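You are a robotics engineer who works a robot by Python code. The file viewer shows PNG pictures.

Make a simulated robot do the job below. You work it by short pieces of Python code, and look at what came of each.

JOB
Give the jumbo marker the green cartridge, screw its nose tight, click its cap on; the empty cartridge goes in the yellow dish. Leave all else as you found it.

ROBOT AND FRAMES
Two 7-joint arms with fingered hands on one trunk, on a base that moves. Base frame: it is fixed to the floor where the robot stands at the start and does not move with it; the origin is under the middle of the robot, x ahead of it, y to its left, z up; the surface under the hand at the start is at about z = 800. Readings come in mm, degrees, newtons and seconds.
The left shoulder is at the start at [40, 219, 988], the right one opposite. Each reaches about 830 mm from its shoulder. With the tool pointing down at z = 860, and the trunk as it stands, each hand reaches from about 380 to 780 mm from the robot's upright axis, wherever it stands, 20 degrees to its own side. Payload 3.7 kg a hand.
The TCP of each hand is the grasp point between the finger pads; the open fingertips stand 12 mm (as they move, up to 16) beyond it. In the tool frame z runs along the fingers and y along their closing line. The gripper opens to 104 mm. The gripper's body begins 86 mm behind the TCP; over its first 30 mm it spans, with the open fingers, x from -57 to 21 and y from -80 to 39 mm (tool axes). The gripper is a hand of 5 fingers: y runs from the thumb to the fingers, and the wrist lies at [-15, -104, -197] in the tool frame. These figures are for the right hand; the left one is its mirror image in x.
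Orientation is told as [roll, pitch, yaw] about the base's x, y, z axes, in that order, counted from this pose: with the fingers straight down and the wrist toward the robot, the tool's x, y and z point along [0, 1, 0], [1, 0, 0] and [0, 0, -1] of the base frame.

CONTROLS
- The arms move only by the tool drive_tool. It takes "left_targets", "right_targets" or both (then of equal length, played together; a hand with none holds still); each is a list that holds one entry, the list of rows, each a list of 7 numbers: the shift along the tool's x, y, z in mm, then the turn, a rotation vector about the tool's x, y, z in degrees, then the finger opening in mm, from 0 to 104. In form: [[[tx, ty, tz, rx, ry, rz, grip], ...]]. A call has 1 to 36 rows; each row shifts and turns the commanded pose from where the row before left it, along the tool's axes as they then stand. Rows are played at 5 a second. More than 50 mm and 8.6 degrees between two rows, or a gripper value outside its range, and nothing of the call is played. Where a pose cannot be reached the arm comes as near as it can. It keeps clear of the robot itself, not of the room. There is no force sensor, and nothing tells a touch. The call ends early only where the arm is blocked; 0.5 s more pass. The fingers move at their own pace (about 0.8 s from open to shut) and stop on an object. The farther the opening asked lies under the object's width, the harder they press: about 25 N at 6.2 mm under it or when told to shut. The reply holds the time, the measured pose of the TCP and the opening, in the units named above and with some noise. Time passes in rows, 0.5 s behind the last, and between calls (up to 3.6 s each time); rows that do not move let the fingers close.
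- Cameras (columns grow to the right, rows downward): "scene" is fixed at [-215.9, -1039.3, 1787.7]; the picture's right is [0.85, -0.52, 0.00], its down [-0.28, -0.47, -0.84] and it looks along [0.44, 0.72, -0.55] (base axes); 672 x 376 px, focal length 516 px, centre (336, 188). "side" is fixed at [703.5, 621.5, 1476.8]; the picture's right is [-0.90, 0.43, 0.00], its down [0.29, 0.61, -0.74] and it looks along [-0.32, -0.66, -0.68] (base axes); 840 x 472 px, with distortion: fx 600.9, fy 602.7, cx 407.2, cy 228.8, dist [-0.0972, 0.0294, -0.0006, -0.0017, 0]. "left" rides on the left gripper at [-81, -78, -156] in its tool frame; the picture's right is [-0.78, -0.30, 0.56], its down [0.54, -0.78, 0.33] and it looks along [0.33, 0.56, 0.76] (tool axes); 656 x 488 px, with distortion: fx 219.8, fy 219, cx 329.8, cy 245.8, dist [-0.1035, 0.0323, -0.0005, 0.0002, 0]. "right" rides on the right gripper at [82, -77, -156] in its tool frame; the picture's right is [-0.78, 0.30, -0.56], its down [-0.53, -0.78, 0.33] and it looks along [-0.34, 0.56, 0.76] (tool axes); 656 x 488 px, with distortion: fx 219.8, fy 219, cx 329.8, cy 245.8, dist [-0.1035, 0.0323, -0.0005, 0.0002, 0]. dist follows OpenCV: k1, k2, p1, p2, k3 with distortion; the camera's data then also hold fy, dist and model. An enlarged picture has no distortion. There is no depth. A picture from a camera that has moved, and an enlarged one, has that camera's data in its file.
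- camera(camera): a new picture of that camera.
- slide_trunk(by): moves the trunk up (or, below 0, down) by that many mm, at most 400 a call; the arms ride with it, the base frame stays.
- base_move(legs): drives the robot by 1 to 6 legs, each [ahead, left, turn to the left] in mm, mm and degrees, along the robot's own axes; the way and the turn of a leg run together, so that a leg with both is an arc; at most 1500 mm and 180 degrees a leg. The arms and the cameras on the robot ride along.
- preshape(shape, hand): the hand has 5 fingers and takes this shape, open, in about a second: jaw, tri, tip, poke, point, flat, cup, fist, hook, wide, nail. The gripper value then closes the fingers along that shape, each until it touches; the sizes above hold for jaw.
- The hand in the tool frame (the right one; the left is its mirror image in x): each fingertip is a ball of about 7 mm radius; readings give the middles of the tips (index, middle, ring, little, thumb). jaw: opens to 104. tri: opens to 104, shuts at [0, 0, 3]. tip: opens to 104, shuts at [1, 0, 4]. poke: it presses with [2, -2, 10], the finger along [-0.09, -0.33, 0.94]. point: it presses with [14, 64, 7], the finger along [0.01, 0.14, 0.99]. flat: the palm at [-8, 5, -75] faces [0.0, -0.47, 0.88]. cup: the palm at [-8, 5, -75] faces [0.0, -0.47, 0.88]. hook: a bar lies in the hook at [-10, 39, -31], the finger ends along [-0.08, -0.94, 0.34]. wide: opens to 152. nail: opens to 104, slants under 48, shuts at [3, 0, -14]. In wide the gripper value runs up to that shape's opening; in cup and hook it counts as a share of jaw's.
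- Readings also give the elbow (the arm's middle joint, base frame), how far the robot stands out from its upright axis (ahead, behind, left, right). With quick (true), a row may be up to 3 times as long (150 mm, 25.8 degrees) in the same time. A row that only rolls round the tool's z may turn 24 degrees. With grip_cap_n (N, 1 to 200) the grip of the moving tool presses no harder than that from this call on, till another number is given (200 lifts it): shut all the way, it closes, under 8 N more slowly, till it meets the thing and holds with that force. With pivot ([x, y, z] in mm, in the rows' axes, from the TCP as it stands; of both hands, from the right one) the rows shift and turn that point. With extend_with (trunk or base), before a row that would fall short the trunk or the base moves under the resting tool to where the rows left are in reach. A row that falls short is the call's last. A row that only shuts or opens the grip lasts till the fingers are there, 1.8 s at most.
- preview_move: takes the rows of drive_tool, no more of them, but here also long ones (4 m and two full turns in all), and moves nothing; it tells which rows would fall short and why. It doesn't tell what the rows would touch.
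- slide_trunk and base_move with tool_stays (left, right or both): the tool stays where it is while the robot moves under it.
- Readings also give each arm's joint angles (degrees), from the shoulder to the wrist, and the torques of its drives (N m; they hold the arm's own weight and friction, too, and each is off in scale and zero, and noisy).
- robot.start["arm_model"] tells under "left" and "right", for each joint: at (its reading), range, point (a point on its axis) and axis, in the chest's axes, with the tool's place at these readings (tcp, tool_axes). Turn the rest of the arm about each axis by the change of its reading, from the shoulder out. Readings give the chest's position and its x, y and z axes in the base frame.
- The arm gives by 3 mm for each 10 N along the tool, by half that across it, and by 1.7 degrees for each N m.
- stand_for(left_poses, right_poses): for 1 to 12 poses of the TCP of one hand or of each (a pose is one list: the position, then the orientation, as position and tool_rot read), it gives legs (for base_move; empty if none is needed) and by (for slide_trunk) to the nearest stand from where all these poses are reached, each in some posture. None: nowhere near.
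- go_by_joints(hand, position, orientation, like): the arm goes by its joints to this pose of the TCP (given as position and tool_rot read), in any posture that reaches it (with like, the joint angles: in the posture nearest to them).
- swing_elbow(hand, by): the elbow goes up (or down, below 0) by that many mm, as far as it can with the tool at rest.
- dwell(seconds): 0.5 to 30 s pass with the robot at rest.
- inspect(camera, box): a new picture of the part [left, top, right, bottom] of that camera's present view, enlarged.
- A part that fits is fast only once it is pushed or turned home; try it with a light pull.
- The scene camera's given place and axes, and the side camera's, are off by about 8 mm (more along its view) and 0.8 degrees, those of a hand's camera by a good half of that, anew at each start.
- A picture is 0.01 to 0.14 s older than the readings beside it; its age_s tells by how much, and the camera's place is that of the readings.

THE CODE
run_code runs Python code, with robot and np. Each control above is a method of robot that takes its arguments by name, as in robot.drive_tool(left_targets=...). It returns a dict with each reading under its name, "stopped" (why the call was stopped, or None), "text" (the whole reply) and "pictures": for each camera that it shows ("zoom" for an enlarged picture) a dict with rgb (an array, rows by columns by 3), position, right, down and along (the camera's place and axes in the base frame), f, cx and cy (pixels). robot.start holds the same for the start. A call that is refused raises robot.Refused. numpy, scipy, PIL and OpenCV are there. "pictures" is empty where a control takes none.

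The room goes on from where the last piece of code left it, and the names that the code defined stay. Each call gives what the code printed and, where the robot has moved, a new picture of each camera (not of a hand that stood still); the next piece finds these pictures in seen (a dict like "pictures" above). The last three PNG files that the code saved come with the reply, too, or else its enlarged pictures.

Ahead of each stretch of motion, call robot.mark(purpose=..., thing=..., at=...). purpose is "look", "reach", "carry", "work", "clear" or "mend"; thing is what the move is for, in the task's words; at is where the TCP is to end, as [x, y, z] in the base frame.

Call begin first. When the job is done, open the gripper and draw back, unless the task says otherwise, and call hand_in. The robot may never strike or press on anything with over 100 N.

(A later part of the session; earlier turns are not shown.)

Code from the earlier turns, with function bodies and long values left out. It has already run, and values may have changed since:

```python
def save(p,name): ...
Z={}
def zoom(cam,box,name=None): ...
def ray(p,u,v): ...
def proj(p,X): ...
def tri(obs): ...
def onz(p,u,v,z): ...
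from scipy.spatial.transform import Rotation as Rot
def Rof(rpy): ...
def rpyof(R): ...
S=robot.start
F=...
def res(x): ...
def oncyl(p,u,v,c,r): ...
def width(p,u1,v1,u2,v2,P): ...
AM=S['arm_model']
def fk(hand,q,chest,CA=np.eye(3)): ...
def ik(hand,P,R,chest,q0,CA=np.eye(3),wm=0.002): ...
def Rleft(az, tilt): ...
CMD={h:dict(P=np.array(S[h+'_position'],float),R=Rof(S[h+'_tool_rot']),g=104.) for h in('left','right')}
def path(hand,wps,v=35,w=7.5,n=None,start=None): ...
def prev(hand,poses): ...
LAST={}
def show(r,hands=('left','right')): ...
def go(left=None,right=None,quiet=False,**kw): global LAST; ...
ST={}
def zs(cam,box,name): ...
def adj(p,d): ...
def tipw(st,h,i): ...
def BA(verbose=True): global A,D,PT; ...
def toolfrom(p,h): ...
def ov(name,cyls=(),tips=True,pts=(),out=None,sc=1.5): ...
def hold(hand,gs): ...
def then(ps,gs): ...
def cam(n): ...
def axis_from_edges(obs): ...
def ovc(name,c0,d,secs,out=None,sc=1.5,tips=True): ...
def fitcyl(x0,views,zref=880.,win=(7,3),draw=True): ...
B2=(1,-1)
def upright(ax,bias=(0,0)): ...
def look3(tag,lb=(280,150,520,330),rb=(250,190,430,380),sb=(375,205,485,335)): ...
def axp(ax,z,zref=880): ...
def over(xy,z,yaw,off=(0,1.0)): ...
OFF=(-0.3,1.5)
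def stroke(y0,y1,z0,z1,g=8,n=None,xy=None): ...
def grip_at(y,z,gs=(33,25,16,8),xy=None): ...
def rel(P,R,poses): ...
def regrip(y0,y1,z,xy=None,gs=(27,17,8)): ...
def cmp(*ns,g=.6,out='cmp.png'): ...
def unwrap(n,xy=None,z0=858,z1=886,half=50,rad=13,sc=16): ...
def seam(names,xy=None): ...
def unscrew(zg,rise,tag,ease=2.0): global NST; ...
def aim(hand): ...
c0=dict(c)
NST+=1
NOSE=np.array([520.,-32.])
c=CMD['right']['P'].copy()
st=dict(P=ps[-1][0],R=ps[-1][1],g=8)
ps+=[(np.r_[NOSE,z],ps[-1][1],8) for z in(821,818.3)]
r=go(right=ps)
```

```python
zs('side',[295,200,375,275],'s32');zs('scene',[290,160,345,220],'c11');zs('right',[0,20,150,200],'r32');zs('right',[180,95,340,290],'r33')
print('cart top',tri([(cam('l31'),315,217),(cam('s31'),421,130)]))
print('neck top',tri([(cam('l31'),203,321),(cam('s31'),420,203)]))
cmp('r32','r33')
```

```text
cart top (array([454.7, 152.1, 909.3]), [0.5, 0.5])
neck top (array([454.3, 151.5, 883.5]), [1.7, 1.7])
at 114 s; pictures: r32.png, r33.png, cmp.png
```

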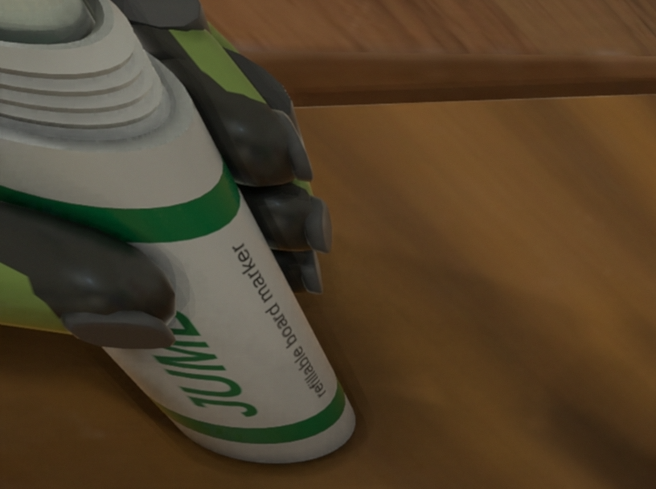

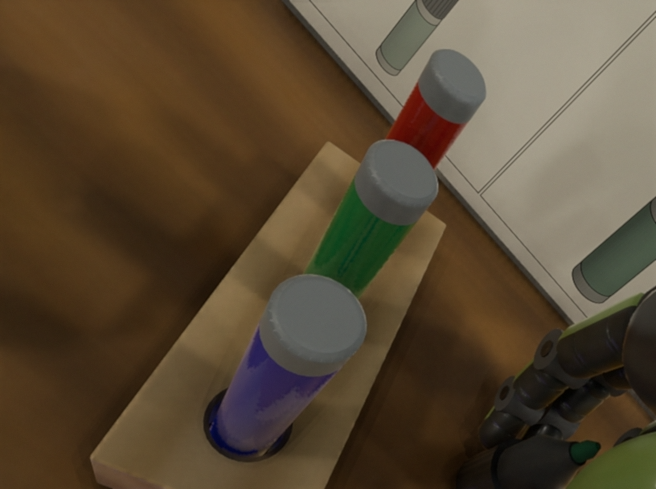

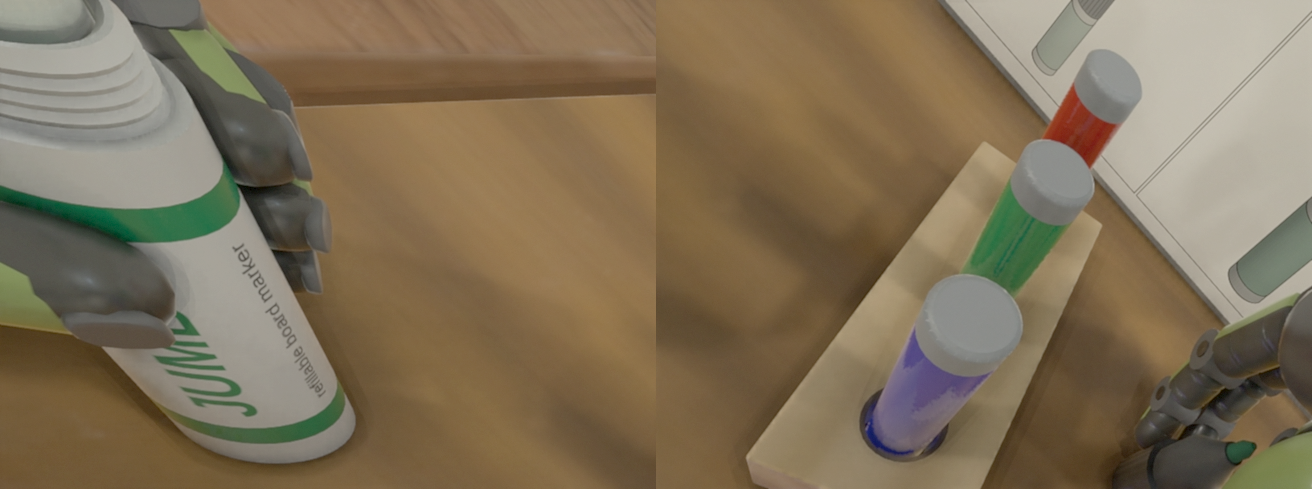

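View /workdir/runs/start0/s32.png

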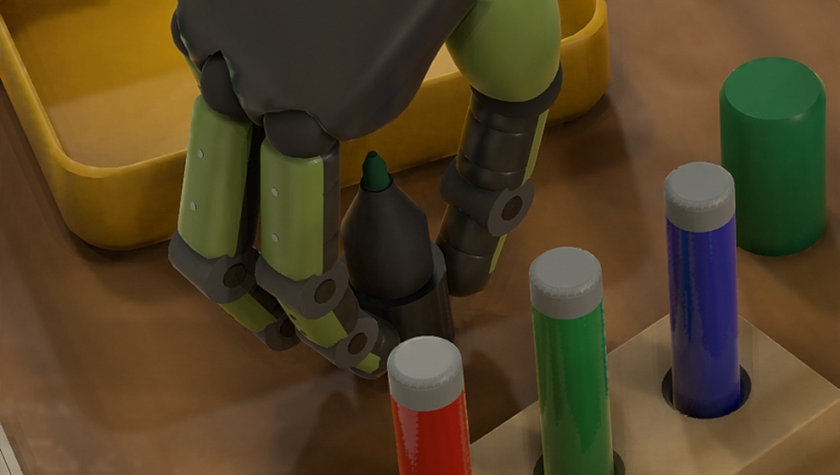

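View /workdir/runs/start0/c11.png

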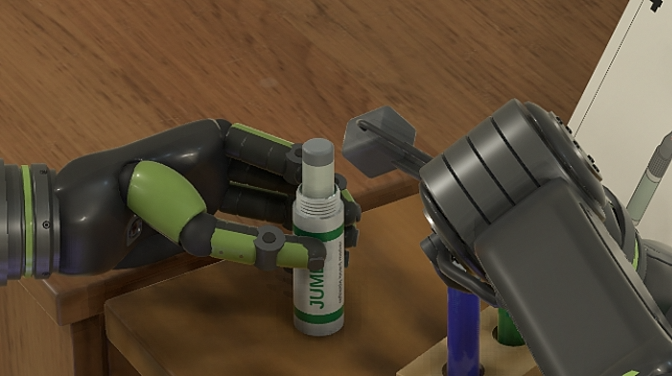

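```python
print('nib',tri([(cam('s32'),372,154),(cam('r31'),398,211)]))
F['green']+=[('r33',401,169),('s32',566,267),('l31',511,379)];F['blue']+=[('r33',318,314),('s32',700,182)];F['red']+=[('r33',458,77),('s32',425,357),('l31',438,260)]
F['rackFL']+=[('r33',331,142)];F['rackFR']+=[('r33',445,226)]
F['rackNL']=[('s1',312,131),('l1',455,274),('r33',90,459),('s31',300,93)]
F['oldtop']=[('l31',315,217),('s31',421,130),('c11',318,147)]
F['capP']=[('s32',773,88)]
F.pop('capP')
BA()
print('nib',tri([(cam('s32'),372,154),(cam('r31'),398,211)]))
print('cap',onz(cam('s32'),773,88,846.5))
ax=fitcyl([454.3,151.3,0.02,0.02],{'l31':[(856,872,13,B2)],'r32':[(806,868,13,B2)],'s31':[(850,872,13,B2)],'c11':[(808,872,13,B2)]},win=(10,5,3))
```

```text
nib (array([526. , -32.6, 863.4]), [0.2, 0.2])
[[-3.5   3.18 -2.53 -0.32 -0.02 -0.32]
 [ 4.12 -2.83 -5.23 -0.31  0.49 -0.35]
 [-1.56  3.14  7.61  0.8  -0.31  0.17]
 [-1.25 -2.11  0.33 -0.03 -0.27 -0.2 ]]
  res ('captop', 'r1') [0.  1.7]
  res ('ghole', 'r1') [-0.5  1.9]
  res ('rackNL', 'r33') [ 0.3 -1.6]
  res ('tabFL', 's3') [1.8 0.1]
  res ('tabFL', 'l2') [-0.1 -1.8]
  res ('cab', 'l2') [ 0.3 -4.2]
  res ('boardBL', 'l2') [1.9 0.8]
  res ('bot', 'l1') [-0.6 -2.8]
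  res ('right0', 'r7') [-0.3  1.5]
  res ('right1', 'r7') [-2.4  1.7]
  res ('left0', 'r7') [ 1.2 -1.1]
  res ('right4', 'l3') [3.5 4. ]
captop [456.1 149.  942.5]
green [510.2  56.3 896.6]
blue [472.9  43.2 895.9]
red [548.1  69.  896.2]
ghole [510.7  55.9 830.3]
rackNL [444.2  59.4 830.3]
rackNLb [444.6  58.7 801.3]
rackFL [561.5  98.9 830.6]
rackFR [577.1  52.7 830.4]
tabFL [367.2 227.1 799.2]
cab [347.7 244.6 799.6]
boardBL [623.  199.1 806.2]
bot [456.6 150.1 800. ]
oldtop [454.7 151.9 908.7]
nib (array([526.4, -31.6, 864.4]), [0.1, 0.1])
cap [421.9 -31.2 846.5]
axis [453.62 151.  ] tilt deg [1.83 1.51] {('l31', 13, -1): (-0.1, 9), ('l31', 13, 1): (-0.24, 7), ('r32', 13, 1): (-0.12, 32), ('r32', 13, -1): (-0.07, 16), ('s31', 13, 1): (-0.05, 11), ('s31', 13, -1): (0.05, 10), ('c11', 13, 1): (0.13, 32), ('c11', 13, -1): (0.11, 26)}
at 114 s; pictures: none, as the robot has not moved
```

```python
for n,c_ in(('c0','scene'),('s0','side')): Z[n]=S['pictures'][c_];ST[n]=S
print('tv corner',tri([(cam('c0'),494,262),(cam('s0'),219,30)]))
A={k:cam(k) for k in Z}
print('dish',tri([(A['s4'],256,151),(A['r5'],326,125)]),tri([(A['s4'],392,106),(A['r5'],232,368)]),tri([(A['s4'],357,50),(A['c2'],288,263)]),tri([(A['s4'],228,83),(A['c2'],485,170)]))
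HS=np.array([(8.5,14,3,7),(10,29,-14,9),(12,40,-38,10),(14,28,-80,11),(-8.5,14,3,7),(-8,31,-13,9),(-7,44,-38,10),(-7,30,-84,11),(-26,27,-38,10),(-25,3,-38,9),(-27,28,-82,11),(-43,20,-45,10),(-40,0,-47,9),(-47,25,-80,11),(-45,0,-105,14),
(0,-19,2,7),(0,-32,-18,10),(0,-44,-52,12),(0,-45,-85,18),(-15,-10,-105,35),(-15,-50,-135,42),(-15,-104,-197,58),(82,-77,-156,26)],float)
DC=np.array([512.,-149.]);DH=np.array([74.,54.])
def clear(P,R):
    C=P+HS[:,:3]@R.T;out=[]
    for c,r_ in zip(C,HS[:,3]):
        d=np.abs(c[:2]-DC)-DH;dr=abs(np.linalg.norm(np.maximum(d,0))+min(d.max(),0))
        drim=np.hypot(max(dr-2,0),max(c[2]-831,0))-r_
        dt=np.hypot(np.hypot(max(367-c[0],0),max(-238-c[1],0)),max(c[2]-803,0))-r_
        out.append(min(drim,dt))
    return min(out),int(np.argmin(out))
chN=np.array(LAST['chest position']);res_=[]
for az in(0,20,40,55,70):
  for th in(55,62,70):
    for roll in(-120,-90,-60,-30,0,30,60,90):
        a,t=np.radians([az,th]);d=np.array([np.cos(a),np.sin(a),0]);z=d*np.sin(t)+[0,0,-np.cos(t)];y=d*np.cos(t)+[0,0,np.sin(t)]
        R=np.stack([np.cross(y,z),y,z],1)@Rot.from_rotvec([0,0,np.radians(roll)]).as_matrix()
        tip=np.r_[DC+d[:2]*44,803.5+7.8*np.sin(t)+1];P=tip-81*z
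        cl,i=clear(P,R)
        if cl<3: continue
        q,e=ik('right',P,R,chN,np.array(LAST['right_joint angles']))
        if e<1: print(az,th,roll,'cl',round(cl,1),i,P.round(0),q.round(0),fk('right',q,chN)[2][3].round(0),'turn',round(np.degrees(Rot.from_matrix(R@Rof([0,0,15]).T).magnitude())))
```

```text
tv corner (array([ 569.6, -474.9, 1002.5]), [2.2, 2.2])
dish (array([585.2, -93.8, 825.9]), [1.4, 1.4]) (array([444.1, -93.1, 829.5]), [0.6, 0.6]) (array([ 444.7, -196.4,  829.1]), [2.4, 2.4]) (array([ 583.8, -194.9,  833.7]), [2.1, 2.1])
0 55 -90 cl 25.9 1 [ 490. -149.  857.] [ 129.   58. -138.  129. -152.   18. -170.] [ 188. -483. 1091.] turn 91
0 55 -60 cl 23.8 16 [ 490. -149.  857.] [  50.   65.  -57.  135. -162.   38. -168.] [ 162. -500.  902.] turn 70
0 55 30 cl 13.6 16 [ 490. -149.  857.] [ 119.   12. -145.  134. -156.  111.   -5.] [ 321. -275. 1128.] turn 70
0 55 60 cl 16.4 12 [ 490. -149.  857.] [ 123.    7. -139.  128. -129.  105.   21.] [ 315. -246. 1148.] turn 91
0 55 90 cl 8.7 11 [ 490. -149.  857.] [ 123.   11. -130.  122. -113.  100.   35.] [ 311. -268. 1148.] turn 115
0 62 60 cl 4.6 12 [ 484. -149.  849.] [ 120.    0. -144.  128. -130.  109.   33.] [ 322. -210. 1137.] turn 94
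20 55 -60 cl 15.7 16 [ 491. -157.  857.] [ 104.   72. -116.  123. -157.   -3. -164.] [ 153. -517. 1007.] turn 83
20 55 -30 cl 13.0 17 [ 491. -157.  857.] [  23.   63.  -32.  129. -158.   17. -160.] [ 116. -499.  856.] turn 64
20 55 0 cl 9.9 17 [ 491. -157.  857.] [   5.   26.   -8.  135. -162.   40. -166.] [  83. -359.  707.] turn 55
20 55 60 cl 16.1 12 [ 491. -157.  857.] [ 122.   26. -143.  138. -162.   97.    6.] [ 295. -350. 1128.] turn 76
20 55 90 cl 6.9 11 [ 491. -157.  857.] [ 113.   33. -122.  134. -141.   99.   13.] [ 297. -380. 1088.] turn 98
40 55 -60 cl 13.6 16 [ 495. -163.  857.] [ 118.   63. -137.  105. -162.  -37. -159.] [ 185. -497. 1051.] turn 98
40 55 -30 cl 5.1 16 [ 495. -163.  857.] [  88.   73. -105.  113. -150.  -21. -154.] [ 151. -518.  981.] turn 76
40 55 0 cl 8.2 17 [ 495. -163.  857.] [  21.   65.  -31.  123. -145.    5. -150.] [ 108. -502.  859.] turn 60
40 55 30 cl 13.4 17 [ 495. -163.  857.] [   6.   34.   -6.  132. -153.   39. -142.] [  90. -395.  729.] turn 55
40 55 90 cl 11.5 11 [ 495. -163.  857.] [  87.   57.  -95.  137. -159.   82.  -23.] [ 227. -477.  979.] turn 83
40 62 60 cl 8.3 12 [ 491. -167.  849.] [   4.  -12.   10.  137. -162.   61. -154.] [  84. -155.  682.] turn 70
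55 55 -60 cl 13.6 16 [ 499. -167.  857.] [ 116.   54. -139.   89. -162.  -60. -160.] [ 225. -468. 1063.] turn 110
55 55 -30 cl 4.0 16 [ 499. -167.  857.] [ 102.   65. -123.   98. -157.  -45. -144.] [ 189. -500. 1011.] turn 87
55 55 30 cl 12.6 16 [ 499. -167.  857.] [  22.   64.  -30.  121. -135.   10. -135.] [ 111. -501.  859.] turn 56
55 55 60 cl 22.8 16 [ 499. -167.  857.] [  13.   39.   -8.  130. -146.   51. -118.] [ 115. -419.  753.] turn 58
55 55 90 cl 15.1 12 [ 499. -167.  857.] [  60.   65.  -64.  133. -153.   61.  -49.] [ 174. -501.  924.] turn 73
55 62 60 cl 11.6 17 [ 496. -172.  849.] [   5.   32.   -2.  129. -143.   42. -126.] [  85. -389.  724.] turn 65
55 62 90 cl 6.2 9 [ 496. -172.  849.] [  17.   43.  -15.  134. -155.   65.  -78.] [ 129. -431.  770.] turn 78
70 55 -60 cl 13.6 16 [ 504. -170.  857.] [ 110.   43. -139.   71. -162.  -82. -162.] [ 271. -428. 1059.] turn 123
70 55 -30 cl 4.0 16 [ 504. -170.  857.] [ 102.   54. -126.   80. -159.  -68. -140.] [ 237. -468. 1020.] turn 98
70 55 30 cl 5.9 16 [ 504. -170.  857.] [  92.   71. -112.  108. -138.  -23. -116.] [ 162. -514.  987.] turn 60
70 55 60 cl 19.7 16 [ 504. -170.  857.] [  46.   72.  -54.  119. -127.   14. -110.] [ 132. -516.  918.] turn 55
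70 55 90 cl 18.9 5 [ 504. -170.  857.] [  65.   71.  -68.  125. -134.   39.  -71.] [ 154. -514.  944.] turn 64
70 62 60 cl 8.7 16 [ 503. -175.  849.] [  31.   69.  -42.  117. -122.    7. -117.] [ 118. -512.  890.] turn 62
70 62 90 cl 8.5 5 [ 503. -175.  849.] [  38.   68.  -42.  124. -136.   34.  -75.] [ 131. -510.  896.] turn 70
at 114 s; pictures: none, as the robot has not moved
```

```python
DC=np.array([514.,-146.]);rg=np.array(AM['right']['range']);qn=np.array(LAST['right_joint angles'])
def laypose(az,th,roll,L=81,e=42):
    a,t=np.radians([az,th]);d=np.array([np.cos(a),np.sin(a),0]);z=d*np.sin(t)+[0,0,-np.cos(t)];y=d*np.cos(t)+[0,0,np.sin(t)]
    R=np.stack([np.cross(y,z),y,z],1)@Rot.from_rotvec([0,0,np.radians(roll)]).as_matrix()
    tip=np.r_[DC+d[:2]*e,803.5+7.8*np.sin(t)+1];return tip-L*z,R
out=[]
for az in(-30,0,25,50,130,155,180,205):
  for th in(45,55):
    for roll in range(-150,181,30):
        P,R=laypose(az,th,roll);cl,i=clear(P,R)
        tn=np.degrees(Rot.from_matrix(R@Rof([0,0,20]).T).magnitude())
        if cl<8 or tn>80: continue
        q,e=ik('right',P,R,chN,qn);mg=np.minimum(q-rg[:,0],rg[:,1]-q).min();el=fk('right',q,chN)[2]
        if e<1 and mg>6: out.append((np.abs(q-qn).max(),az,th,roll,round(cl),P.round(0),q.round(0),el[3].round(0),el[5].round(0),round(tn)))
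for o in sorted(out,key=lambda o:o[0])[:16]: print(*o[1:])
```

```text
-30 55 -90 18 [ 493. -134.  857.] [ 113.   43. -116.  134. -153.   67. -147.] [ 269. -424. 1075.] [ 308. -148.  983.] 67
-30 45 -90 32 [ 501. -138.  867.] [ 118.   46. -116.  128. -136.   57. -153.] [ 251. -436. 1090.] [ 337. -164. 1017.] 60
0 45 -60 35 [ 499. -146.  867.] [  97.   65. -101.  131. -150.   34. -154.] [ 190. -500. 1004.] [ 331. -244.  979.] 60
130 45 150 23 [ 524. -158.  867.] [  98.   43.  -88.   80.  -73.   81. -116.] [ 284. -422. 1023.] [ 526. -262. 1066.] 60
-30 45 -30 27 [ 501. -138.  867.] [ 120.   22. -131.  131. -154.   98.  -69.] [ 305. -327. 1129.] [296. -96. 948.] 49
130 45 120 26 [ 524. -158.  867.] [  81.   47.  -68.   81.  -73.   75. -145.] [ 269. -439.  962.] [ 521. -306. 1035.] 46
155 45 150 24 [ 528. -152.  867.] [  97.   33.  -87.   64.  -69.   90. -146.] [ 315. -377. 1022.] [ 574. -246. 1066.] 47
205 45 -150 25 [ 528. -140.  867.] [ 109.    9. -113.   54.  -77.  102. -142.] [ 341. -251. 1087.] [ 575.  -74. 1076.] 51
130 55 120 9 [ 530. -165.  857.] [  75.   44.  -61.   72.  -68.   80. -150.] [ 274. -429.  936.] [ 544. -334. 1003.] 56
155 45 180 23 [ 528. -152.  867.] [ 106.   25. -104.   60.  -67.   96. -121.] [ 325. -337. 1067.] [ 581. -194. 1081.] 63
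180 45 180 22 [ 529. -146.  867.] [ 105.   18. -103.   52.  -70.   99. -147.] [ 338. -302. 1064.] [ 595. -161. 1081.] 49
50 45 60 36 [ 504. -158.  867.] [  48.   61.  -48.  132. -155.   58.  -84.] [ 174. -489.  886.] [ 321. -247.  961.] 54
180 45 -150 24 [ 529. -146.  867.] [ 108.    9. -116.   46.  -70.  106. -126.] [ 343. -250. 1081.] [ 599. -107. 1076.] 66
25 45 -30 24 [ 500. -152.  867.] [  78.   72.  -85.  125. -146.   13. -150.] [ 155. -516.  967.] [ 348. -295.  948.] 56
50 45 30 29 [ 504. -158.  867.] [  34.   63.  -35.  126. -142.   31. -125.] [ 141. -497.  870.] [ 340. -292.  938.] 45
25 55 -30 10 [ 492. -156.  857.] [  32.   68.  -43.  126. -155.    8. -159.] [ 122. -510.  888.] [ 330. -304.  903.] 64
at 114 s; pictures: none, as the robot has not moved
```

```python
c=CMD['right']['P'].copy();OLD=np.array([454.6,151.7])
robot.mark(purpose='clear',thing='nose of the jumbo marker',at=[520,-32,885])
go(right=hold('right',[24,33,42]),quiet=True)
robot.mark(purpose='reach',thing='empty cartridge',at=[454,151,902])
ps=path('right',[(np.r_[c[:2],860],None,42),([519,-28,905],None,40),([492,55,945],Rof([0,0,20]),36),(np.r_[OLD+[2,-8],945],Rof([0,0,25]),34),over(OLD+[-.3,-.5],922,25,OFF)+(34,),over(OLD+[-.3,-.5],901.5,25,OFF)+(32,)],v=28)
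r=go(right=ps)
zs('left',[320,190,450,300],'l34');zs('side',[380,225,470,325],'s34');zs('right',[260,230,400,345],'r34')
```

```text
t 119.8 stopped None
right [456.1, 154.4, 901.2] [-0.3, 0.2, 25.0] w 32.3 | cmd [452.8 150.8 901.5] [ 0.  0. 25.] 32.0
   tips [[7.4, 22.7, 3.7], [-8.1, 23.1, 4.1], [-25.6, -6.6, -56.0], [-36.8, -8.4, -62.1], [0.2, -24.7, 3.2]]
   q [107.8, -0.5, -88.9, 88.1, -106.1, 76.2, -112.2] tq [11.44, 3.66, 6.97, -2.12, -0.49, -0.39, 0.1]
chest [1.1, 1.5, 988.2]
at 120 s; pictures: scene, right, side, l34.png, s34.png, r34.png
```

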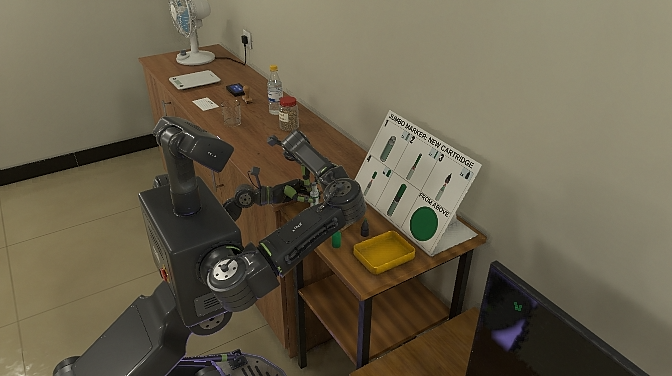

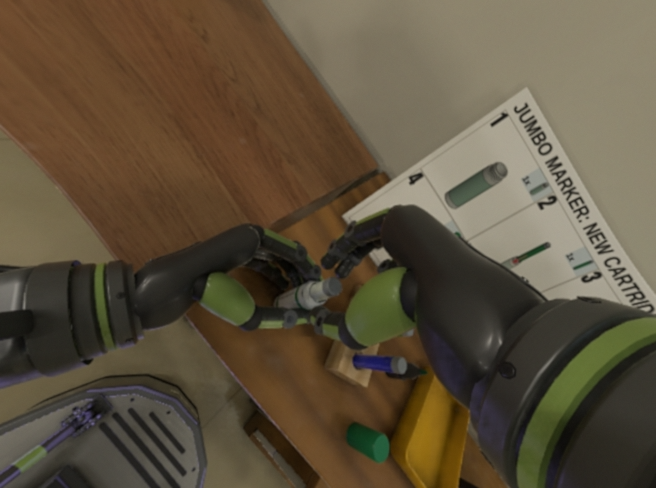

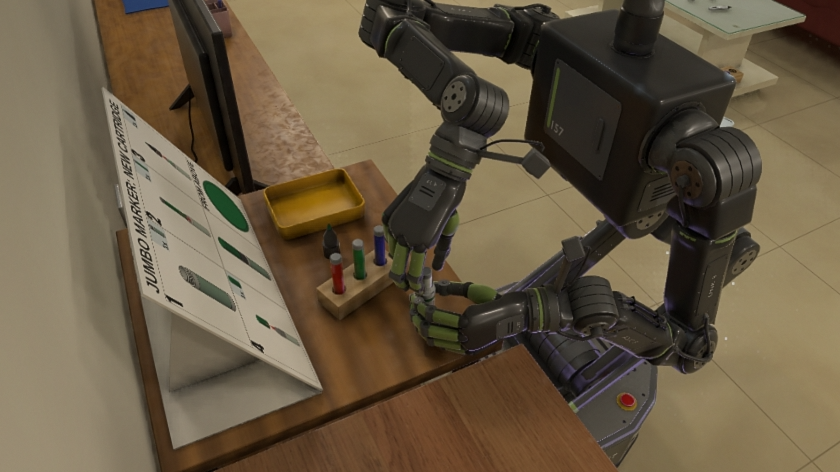

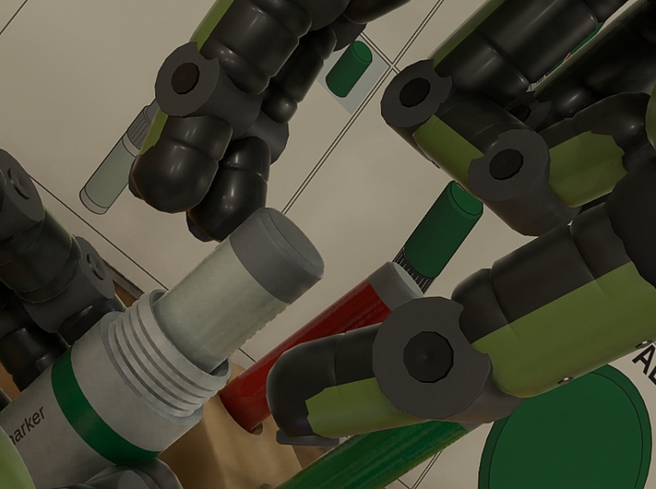

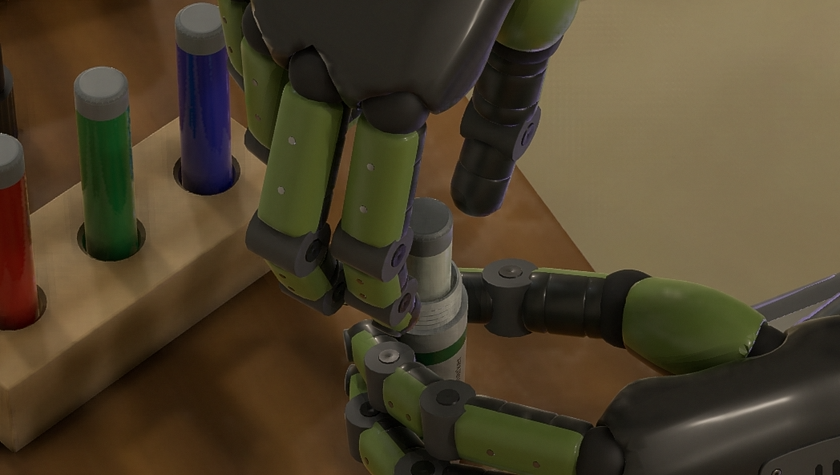

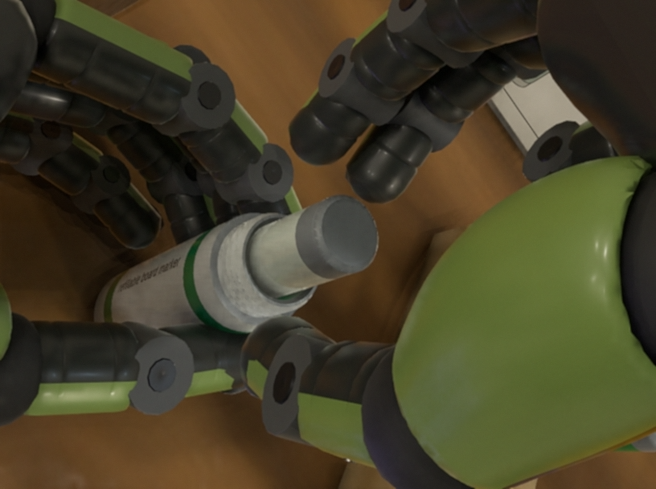

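```python
def sync(h='right'):
    a,s=aim(h);print('aim',a.round(2),'tracked',CMD[h]['P'].round(2),'read',LAST[h+'_position']);CMD[h]['P']=a
sync()
print('old top',tri([(cam('l34'),294,243),(cam('r34'),348,234),(cam('s34'),423,218)]))
print('index',tri([(cam('l34'),170,177),(cam('r34'),322,131)]),tipw(LAST,'right',0).round(1))
print('middle',tri([(cam('l34'),222,205),(cam('r34'),380,170)]),tipw(LAST,'right',1).round(1))
print('thumb',tri([(cam('l34'),310,390),(cam('s34'),478,190)]),tipw(LAST,'right',4).round(1))
print(toolfrom(Z['r34'],'right')[0])
ax=fitcyl([453.8,151.2,0.02,0.02],{'l34':[(856,872,13,B2),(876,882,10.8,B2)],'r34':[(806,868,13,B2)],'r32':[(806,868,13,B2)],'s31':[(850,872,13,B2)],'c11':[(808,872,13,B2)]},win=(8,4,3))
for k in('l34','r34'): ovc(k,axp(ax,800.5),[ax[2],ax[3],1],[(0,13),(73,13),(83,10.8),(108,7.8)])
```

```text
aim [454.18 153.42 901.38] tracked [452.81 150.84 901.5 ] read [456.1, 154.4, 901.2]
old top (array([455.2, 153.5, 907.8]), [0.5, 0.8, 0.5])
index (array([475.1, 170.4, 895.4]), [0.1, 0.1]) [473.5 170.7 897.4]
middle (array([482.4, 155.1, 895.7]), [0.6, 0.6]) [480.5 156.8 897.1]
thumb (array([432.3, 143.9, 898.5]), [0.7, 0.7]) [433.6 144.1 898.1]
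[452.87826323 153.52335235 902.04522115]
axis [454.68 152.68] tilt deg [2.41 1.8 ] {('l34', 13, 1): (0.56, 4), ('l34', 13, -1): (0.33, 2), ('l34', 10.8, 1): (-0.11, 4), ('l34', 10.8, -1): (-0.17, 1), ('r34', 13, 1): (0.22, 17), ('r34', 13, -1): (0.06, 30), ('r32', 13, 1): (-0.18, 26), ('r32', 13, -1): (0.18, 13), ('s31', 13, 1): (-0.01, 11), ('s31', 13, -1): (-0.07, 9), ('c11', 13, 1): (0.34, 32), ('c11', 13, -1): (-0.1, 28)}
at 120 s; pictures: scene, side, l34_ov.png, r34_ov.png
```

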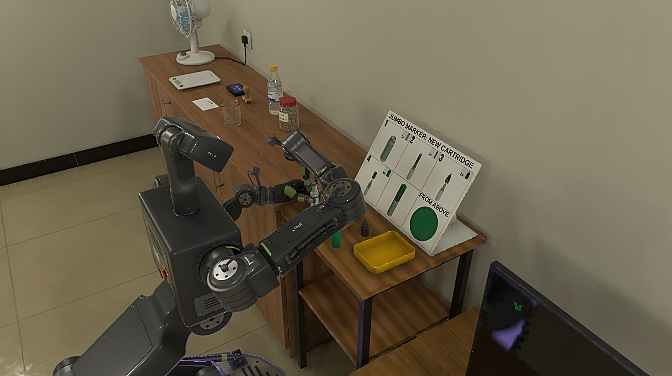

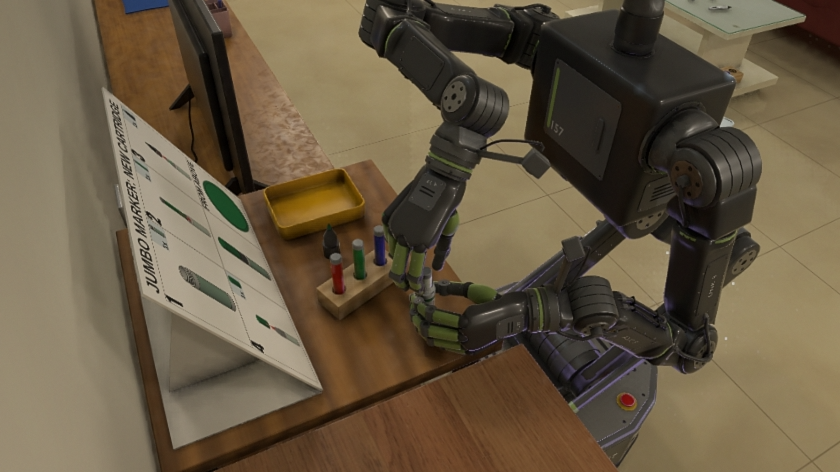

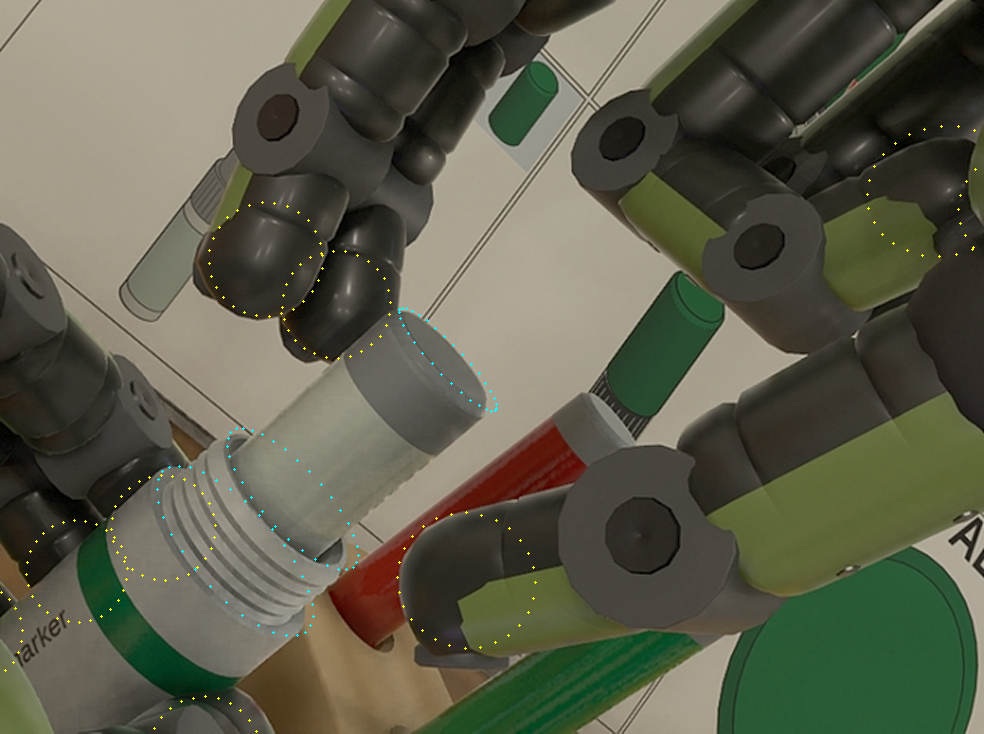

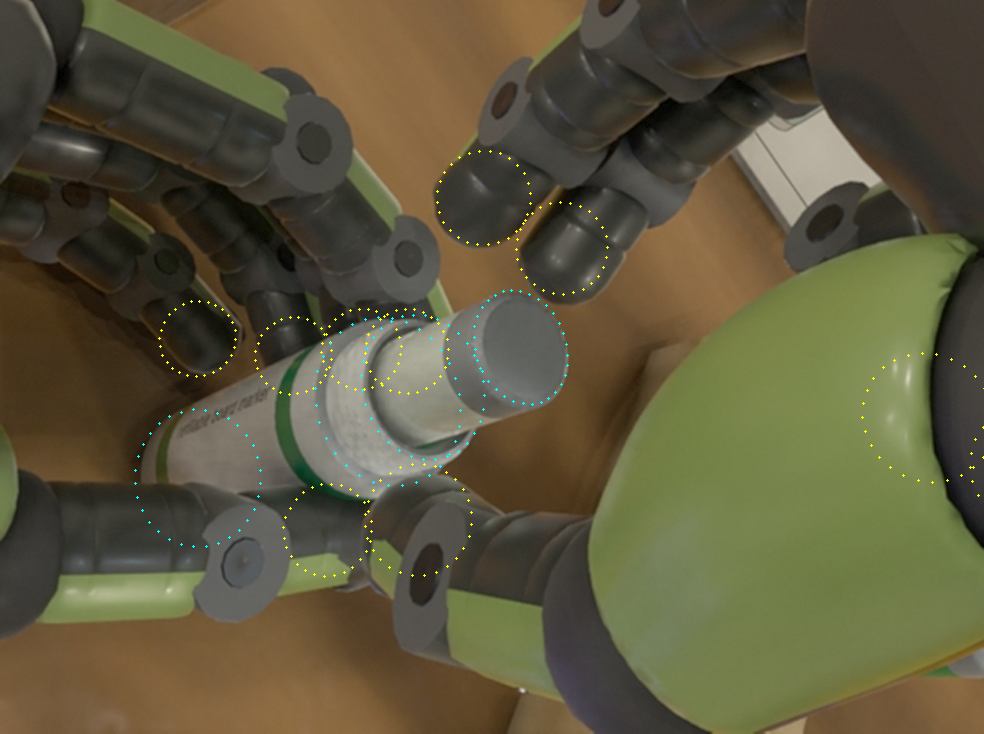

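```python
c=CMD['right'];P=c['P']+[-1.8,-.7,0];R=c['R']
robot.mark(purpose='reach',thing='empty cartridge',at=[float(x) for x in P])
r=go(right=[(P,R,g) for g in(27,20,14,6,2)],grip_cap_n=14)
robot.mark(purpose='carry',thing='empty cartridge',at=[float(x) for x in P+[2.5,2,98]])
r=go(right=[(P+[.03*min(dz,70),.022*min(dz,70),dz],R,2) for dz in(3,10,22,37,53,69,83,93,98)]);show(r,('left',))
zs('left',[320,130,520,310],'l35');zs('side',[375,195,475,315],'s35');zs('right',[250,230,400,345],'r35')
```

```text
t 122.1 stopped None
right [452.3, 153.4, 901.3] [-0.3, 0.2, 25.0] w 14.4 | cmd [452.4 152.7 901.4] [ 0.  0. 25.] 2
   tips [[7.2, 11.8, 2.7], [-10.1, 12.0, 2.7], [-25.3, -5.4, -65.2], [-37.1, -5.9, -70.4], [0.8, -9.6, 0.9]]
   q [107.8, -0.3, -88.8, 88.7, -106.1, 76.3, -111.9] tq [11.97, 3.26, 6.9, -1.84, -0.46, -0.41, 0.16]
chest [1.1, 1.5, 988.2]
t 124.3 stopped None
right [453.3, 155.7, 1000.7] [-0.3, 0.2, 25.0] w 14.0 | cmd [454.5 154.3 999.4] [ 0.  0. 25.] 2
   tips [[7.2, 11.8, 2.7], [-7.5, 11.7, 2.4], [-26.0, -4.6, -65.1], [-36.3, -4.9, -69.4], [-0.1, -9.9, 0.2]]
   q [118.9, -2.3, -84.9, 77.8, -93.7, 79.7, -121.1] tq [11.38, 4.08, 5.95, -3.07, -0.46, -0.39, 0.13]
chest [1.1, 1.5, 988.2]
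t 124.3 stopped None
left [452.9, 148.3, 855.9] [-82.6, -2.9, 30.1] w 19.5 | cmd [452.8 148.  856.5] [-82.8  -3.   30. ] 10.0
   tips [[-6.2, 17.3, 3.5], [11.1, 18.3, 3.2], [27.5, 17.8, 0.4], [41.7, 16.8, -12.4], [0.4, -13.8, 2.2]]
   q [-4.6, 12.6, 5.4, 137.2, 37.7, -48.3, 68.4] tq [4.02, 3.19, 0.74, 7.86, 0.21, 0.7, -0.06]
chest [1.1, 1.5, 988.2]
at 124 s; pictures: scene, right, side, l35.png, s35.png, r35.png
```

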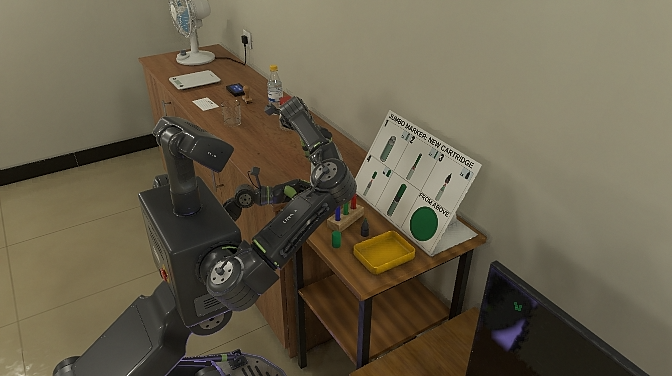

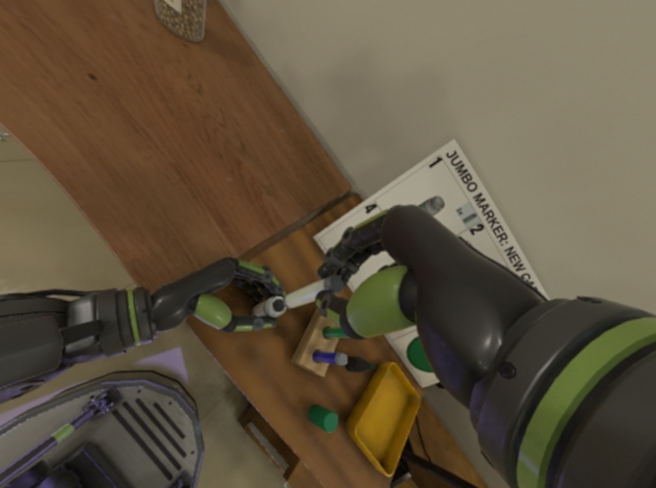

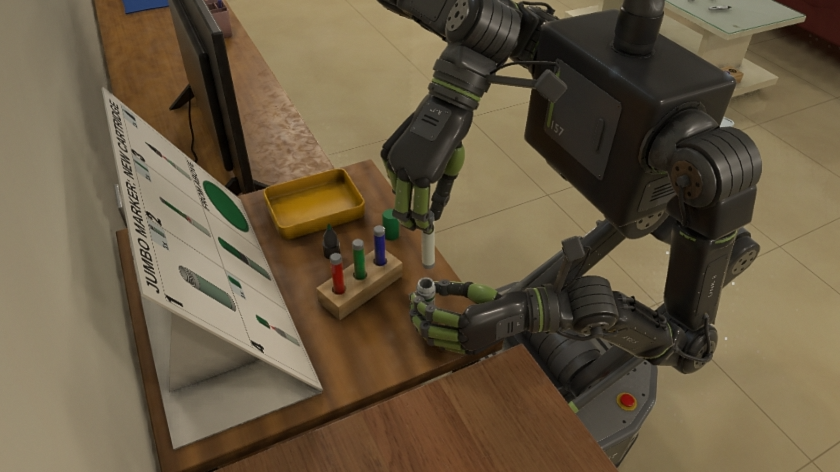

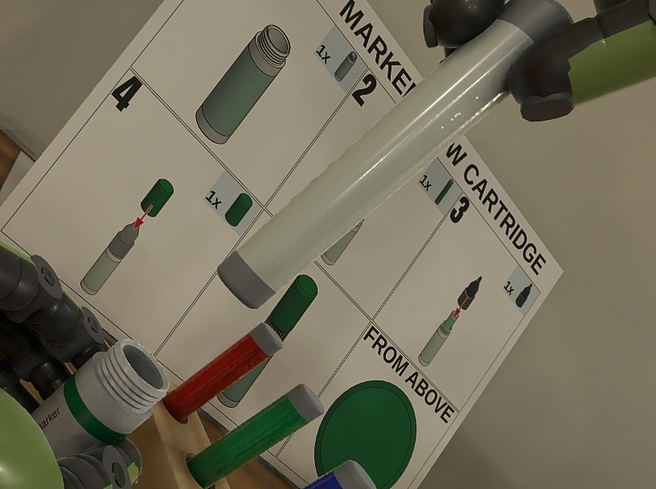

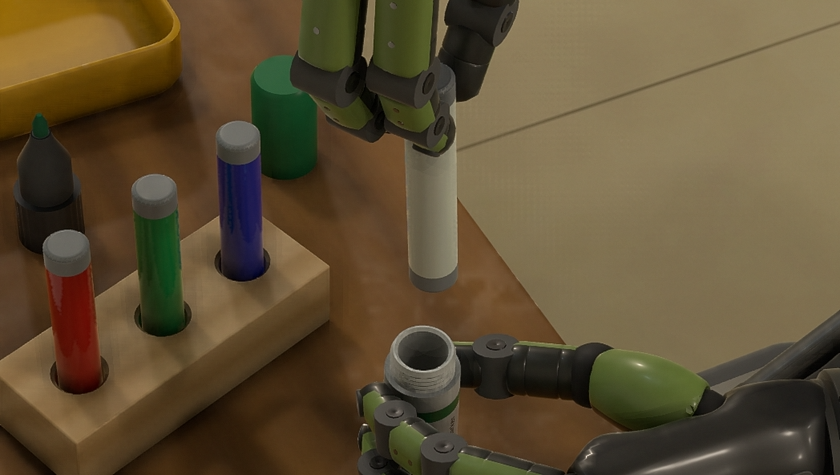

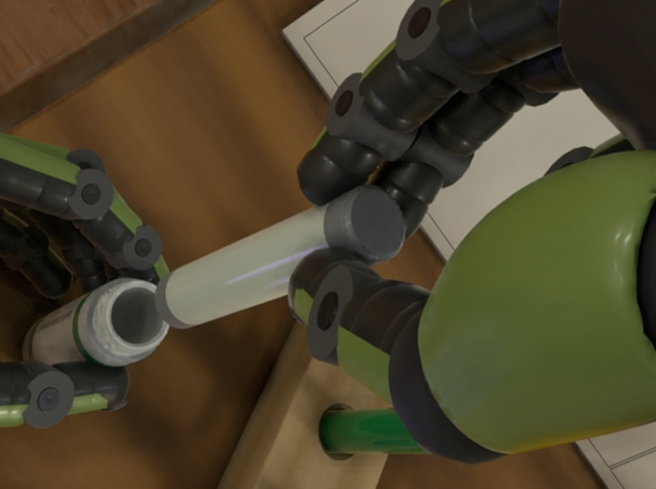

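```python
b=tri([(cam('l35'),239,286),(cam('s35'),434,275),(cam('r35'),178,301)]);print('bottom',b)
mo=tri([(cam('l35'),143,365),(cam('s35'),422,350),(cam('r35'),139,316)]);print('mouth',mo)
print('top',tri([(cam('s35'),429,77),(cam('r35'),376,226)]))
print('bore',width(cam('s35'),395,350,450,350,mo[0]),'neck',width(cam('s35'),389,356,456,356,mo[0]))
axc=fitcyl([453.5,155,0.02,0.0],{'l35':[(925,990,7.8,B2)],'s35':[(925,965,7.8,B2)],'r35':[(925,985,7.8,B2)]},zref=960,win=(12,5,3),draw=False)
zs('right',[235,280,305,335],'r36')
ax=fitcyl([454.3,152,0.03,0.02],{'l35':[(856,872,13,B2)],'r36':[(806,868,13,B2)],'r34':[(806,868,13,B2)],'r32':[(806,868,13,B2)],'s31':[(850,872,13,B2)],'c11':[(808,872,13,B2)]},win=(8,4,3),draw=False)
print('nose',onz(cam('s35'),40,114,864.3),'cap',onz(cam('s35'),284,74,846.3))
ovc('r36',axp(ax,800.5),[ax[2],ax[3],1],[(0,13),(73,13),(83,10.8)],tips=False)
Pl,Rl=laypose(-15,48,-80,L=83)
ps=path('right',[([470,95,1008],Rof([0,0,27]),None),([492,-30,990],Rot.from_rotvec(.35*Rot.from_matrix(Rl@Rof([0,0,27]).T).as_rotvec()).as_matrix()@Rof([0,0,27]),None),(Pl+[0,8,60],Rl,None),(Pl,Rl,None)],v=36)
print(len(ps),prev('right',ps),clear(Pl,Rl),Pl)
for p,R_,g in ps: print((p+R_[:,2]*83).round(0),end=' ')
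```

```text
bottom (array([451.6, 155.1, 919.8]), [0.4, 0.1, 0.5])
mouth (array([454.2, 153.1, 882.2]), [0.7, 0.3, 0.5])
top (array([ 456.9,  155.8, 1008.2]), [0.5, 0.5])
bore 18.414322575641304 neck 22.426331308940046
axis [454.43 155.8 ] tilt deg [3.21 0.88] {('l35', 7.8, 1): (-0.0, 30), ('l35', 7.8, -1): (0.13, 31), ('s35', 7.8, 1): (0.18, 21), ('s35', 7.8, -1): (0.14, 21), ('r35', 7.8, 1): (0.53, 28), ('r35', 7.8, -1): (-0.03, 31)}
axis [454.94 152.96] tilt deg [2.53 1.86] {('l35', 13, 1): (-0.29, 9), ('l35', 13, -1): (0.23, 8), ('r36', 13, -1): (0.19, 32), ('r36', 13, 1): (0.12, 18), ('r34', 13, -1): (-0.2, 32), ('r34', 13, 1): (0.18, 16), ('r32', 13, 1): (-0.21, 24), ('r32', 13, -1): (0.15, 13), ('s31', 13, 1): (0.01, 11), ('s31', 13, -1): (-0.18, 8), ('c11', 13, 1): (0.26, 32), ('c11', 13, -1): (-0.13, 28)}
nose [523.7 -31.7 864.3] cap [421.6 -31.6 846.3]
18 every row is in reach
right fingertips at the last pose, as now bent (base frame): [[497.0, -128.0, 860.0], [506.0, -134.0, 872.0], [462.0, -141.0, 928.0], [465.0, -145.0, 940.0], [492.0, -151.0, 864.0]] (np.float64(34.00863904229047), 1) [ 494.989594   -140.90617706  865.83436997]
[456. 148. 918.] [460. 134. 921.] [466. 114. 924.] [472.  85. 925.] [482.  53. 923.] [493.  18. 919.] [505. -14. 915.] [514. -41. 911.] [521. -65. 907.] [530. -87. 904.] [ 539. -107.  900.] [ 546. -124.  895.] [ 552. -137.  888.] [ 554. -146.  876.] [ 555. -152.  857.] [ 555. -155.  834.] [ 555. -157.  818.] [ 555. -157.  810.]
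at 124 s; pictures: scene, side, r36.png, r36_ov.png
```

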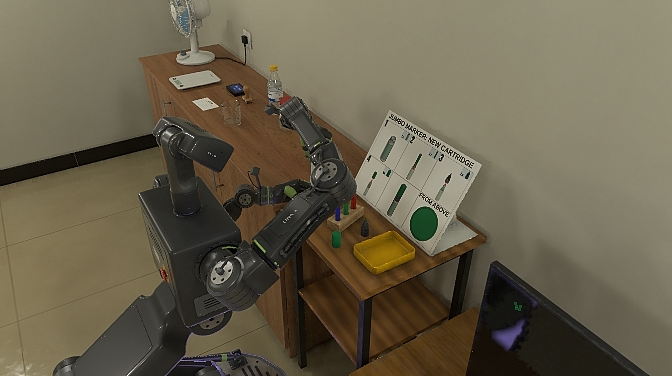

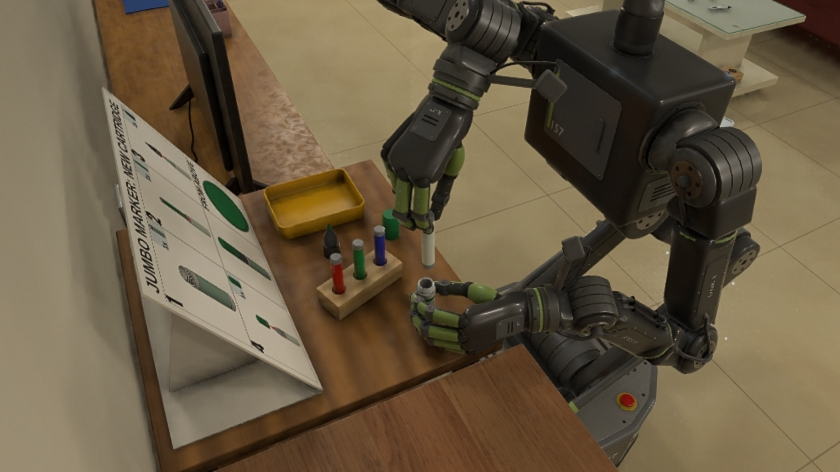

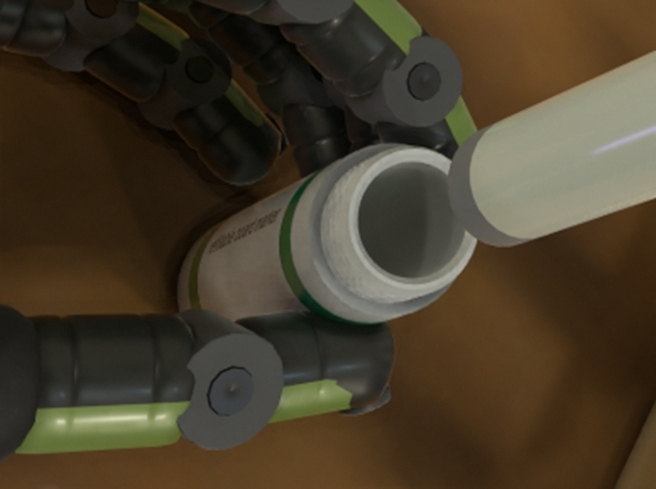

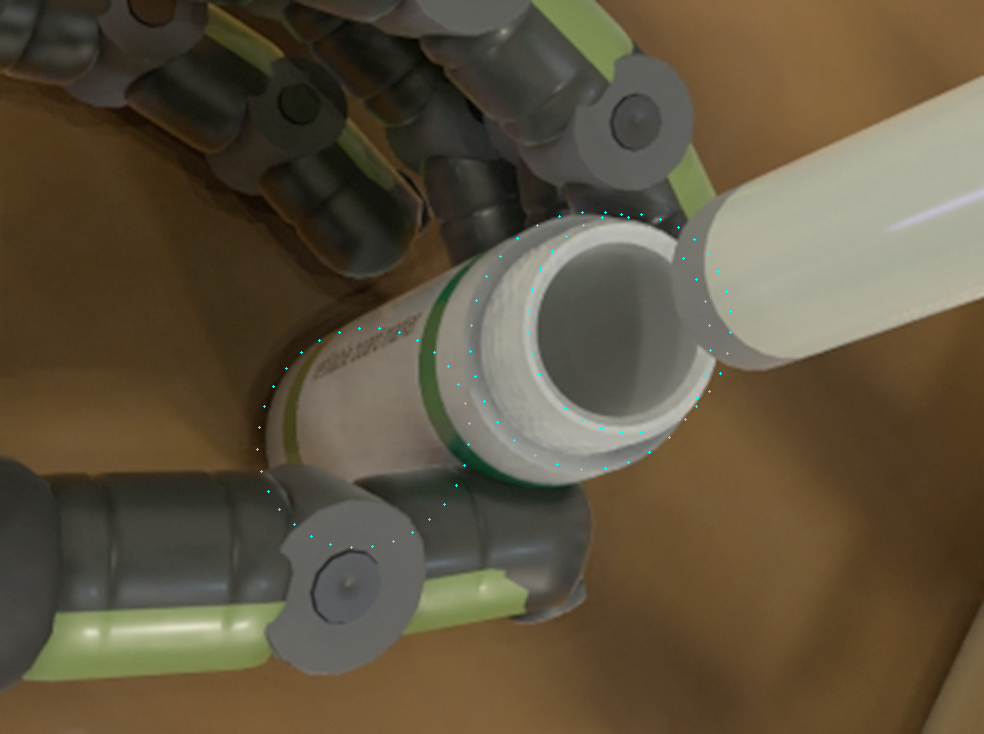

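```python
Pl,Rl=laypose(-15,48,-80,L=81.5)
ps=path('right',[([470,95,1008],Rof([0,0,27]),None),([492,-30,990],Rot.from_rotvec(.35*Rot.from_matrix(Rl@Rof([0,0,27]).T).as_rotvec()).as_matrix()@Rof([0,0,27]),None),(Pl+[0,8,60],Rl,None),(Pl+[0,0,3],Rl,None)],v=36)+[(Pl,Rl,2)]
Pn,Rn,foot=upright(np.array([454.4,152.9,np.radians(2.2),np.radians(1.7)]));Pn=Pn+[0,0,-.8];print(Pn,rpyof(Rn),foot)
robot.mark(purpose='carry',thing='empty cartridge',at=[float(x) for x in Pl])
r=go(left=path('left',[(Pn,Rn,None)],n=5),right=ps)
zs('side',[255,140,385,250],'s37');zs('right',[230,210,430,380],'r37');zs('scene',[340,205,430,285],'c12')
```

```text
[450.65346965 146.39131746 855.61612486] [-82.43358253  -5.72026154  29.9407123 ] [451.34741914 150.54118752 800.5       ]
t 129.0 stopped None
left [452.2, 145.7, 855.6] [-82.4, -5.7, 30.0] w 19.5 | cmd [450.7 146.4 855.6] [-82.4  -5.7  29.9] 10.0
   tips [[-6.2, 17.3, 3.5], [11.1, 18.3, 3.2], [28.1, 16.6, -0.2], [41.7, 16.8, -12.4], [0.4, -13.8, 2.2]]
   q [-5.4, 13.0, 4.9, 137.4, 37.6, -45.9, 66.3] tq [4.11, 3.62, 0.69, 7.57, 0.19, 0.79, -0.08]
right [495.8, -142.1, 865.8] [-47.4, -7.4, 68.2] w 13.9 | cmd [ 496.1 -141.2  864.8] [-47.6  -7.4  68.3] 2
   tips [[8.6, 11.6, 3.5], [-9.3, 12.0, 2.8], [-26.0, -4.6, -65.1], [-36.3, -4.9, -69.4], [-0.1, -9.9, 0.2]]
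   q [100.0, 58.3, -99.1, 132.1, -143.8, 50.1, -164.6] tq [8.91, -1.01, 6.6, -0.53, -0.52, -0.43, 0.12]
chest [1.4, -1.9, 985.0]
at 129 s; pictures: scene, right, side, s37.png, r37.png, c12.png
```

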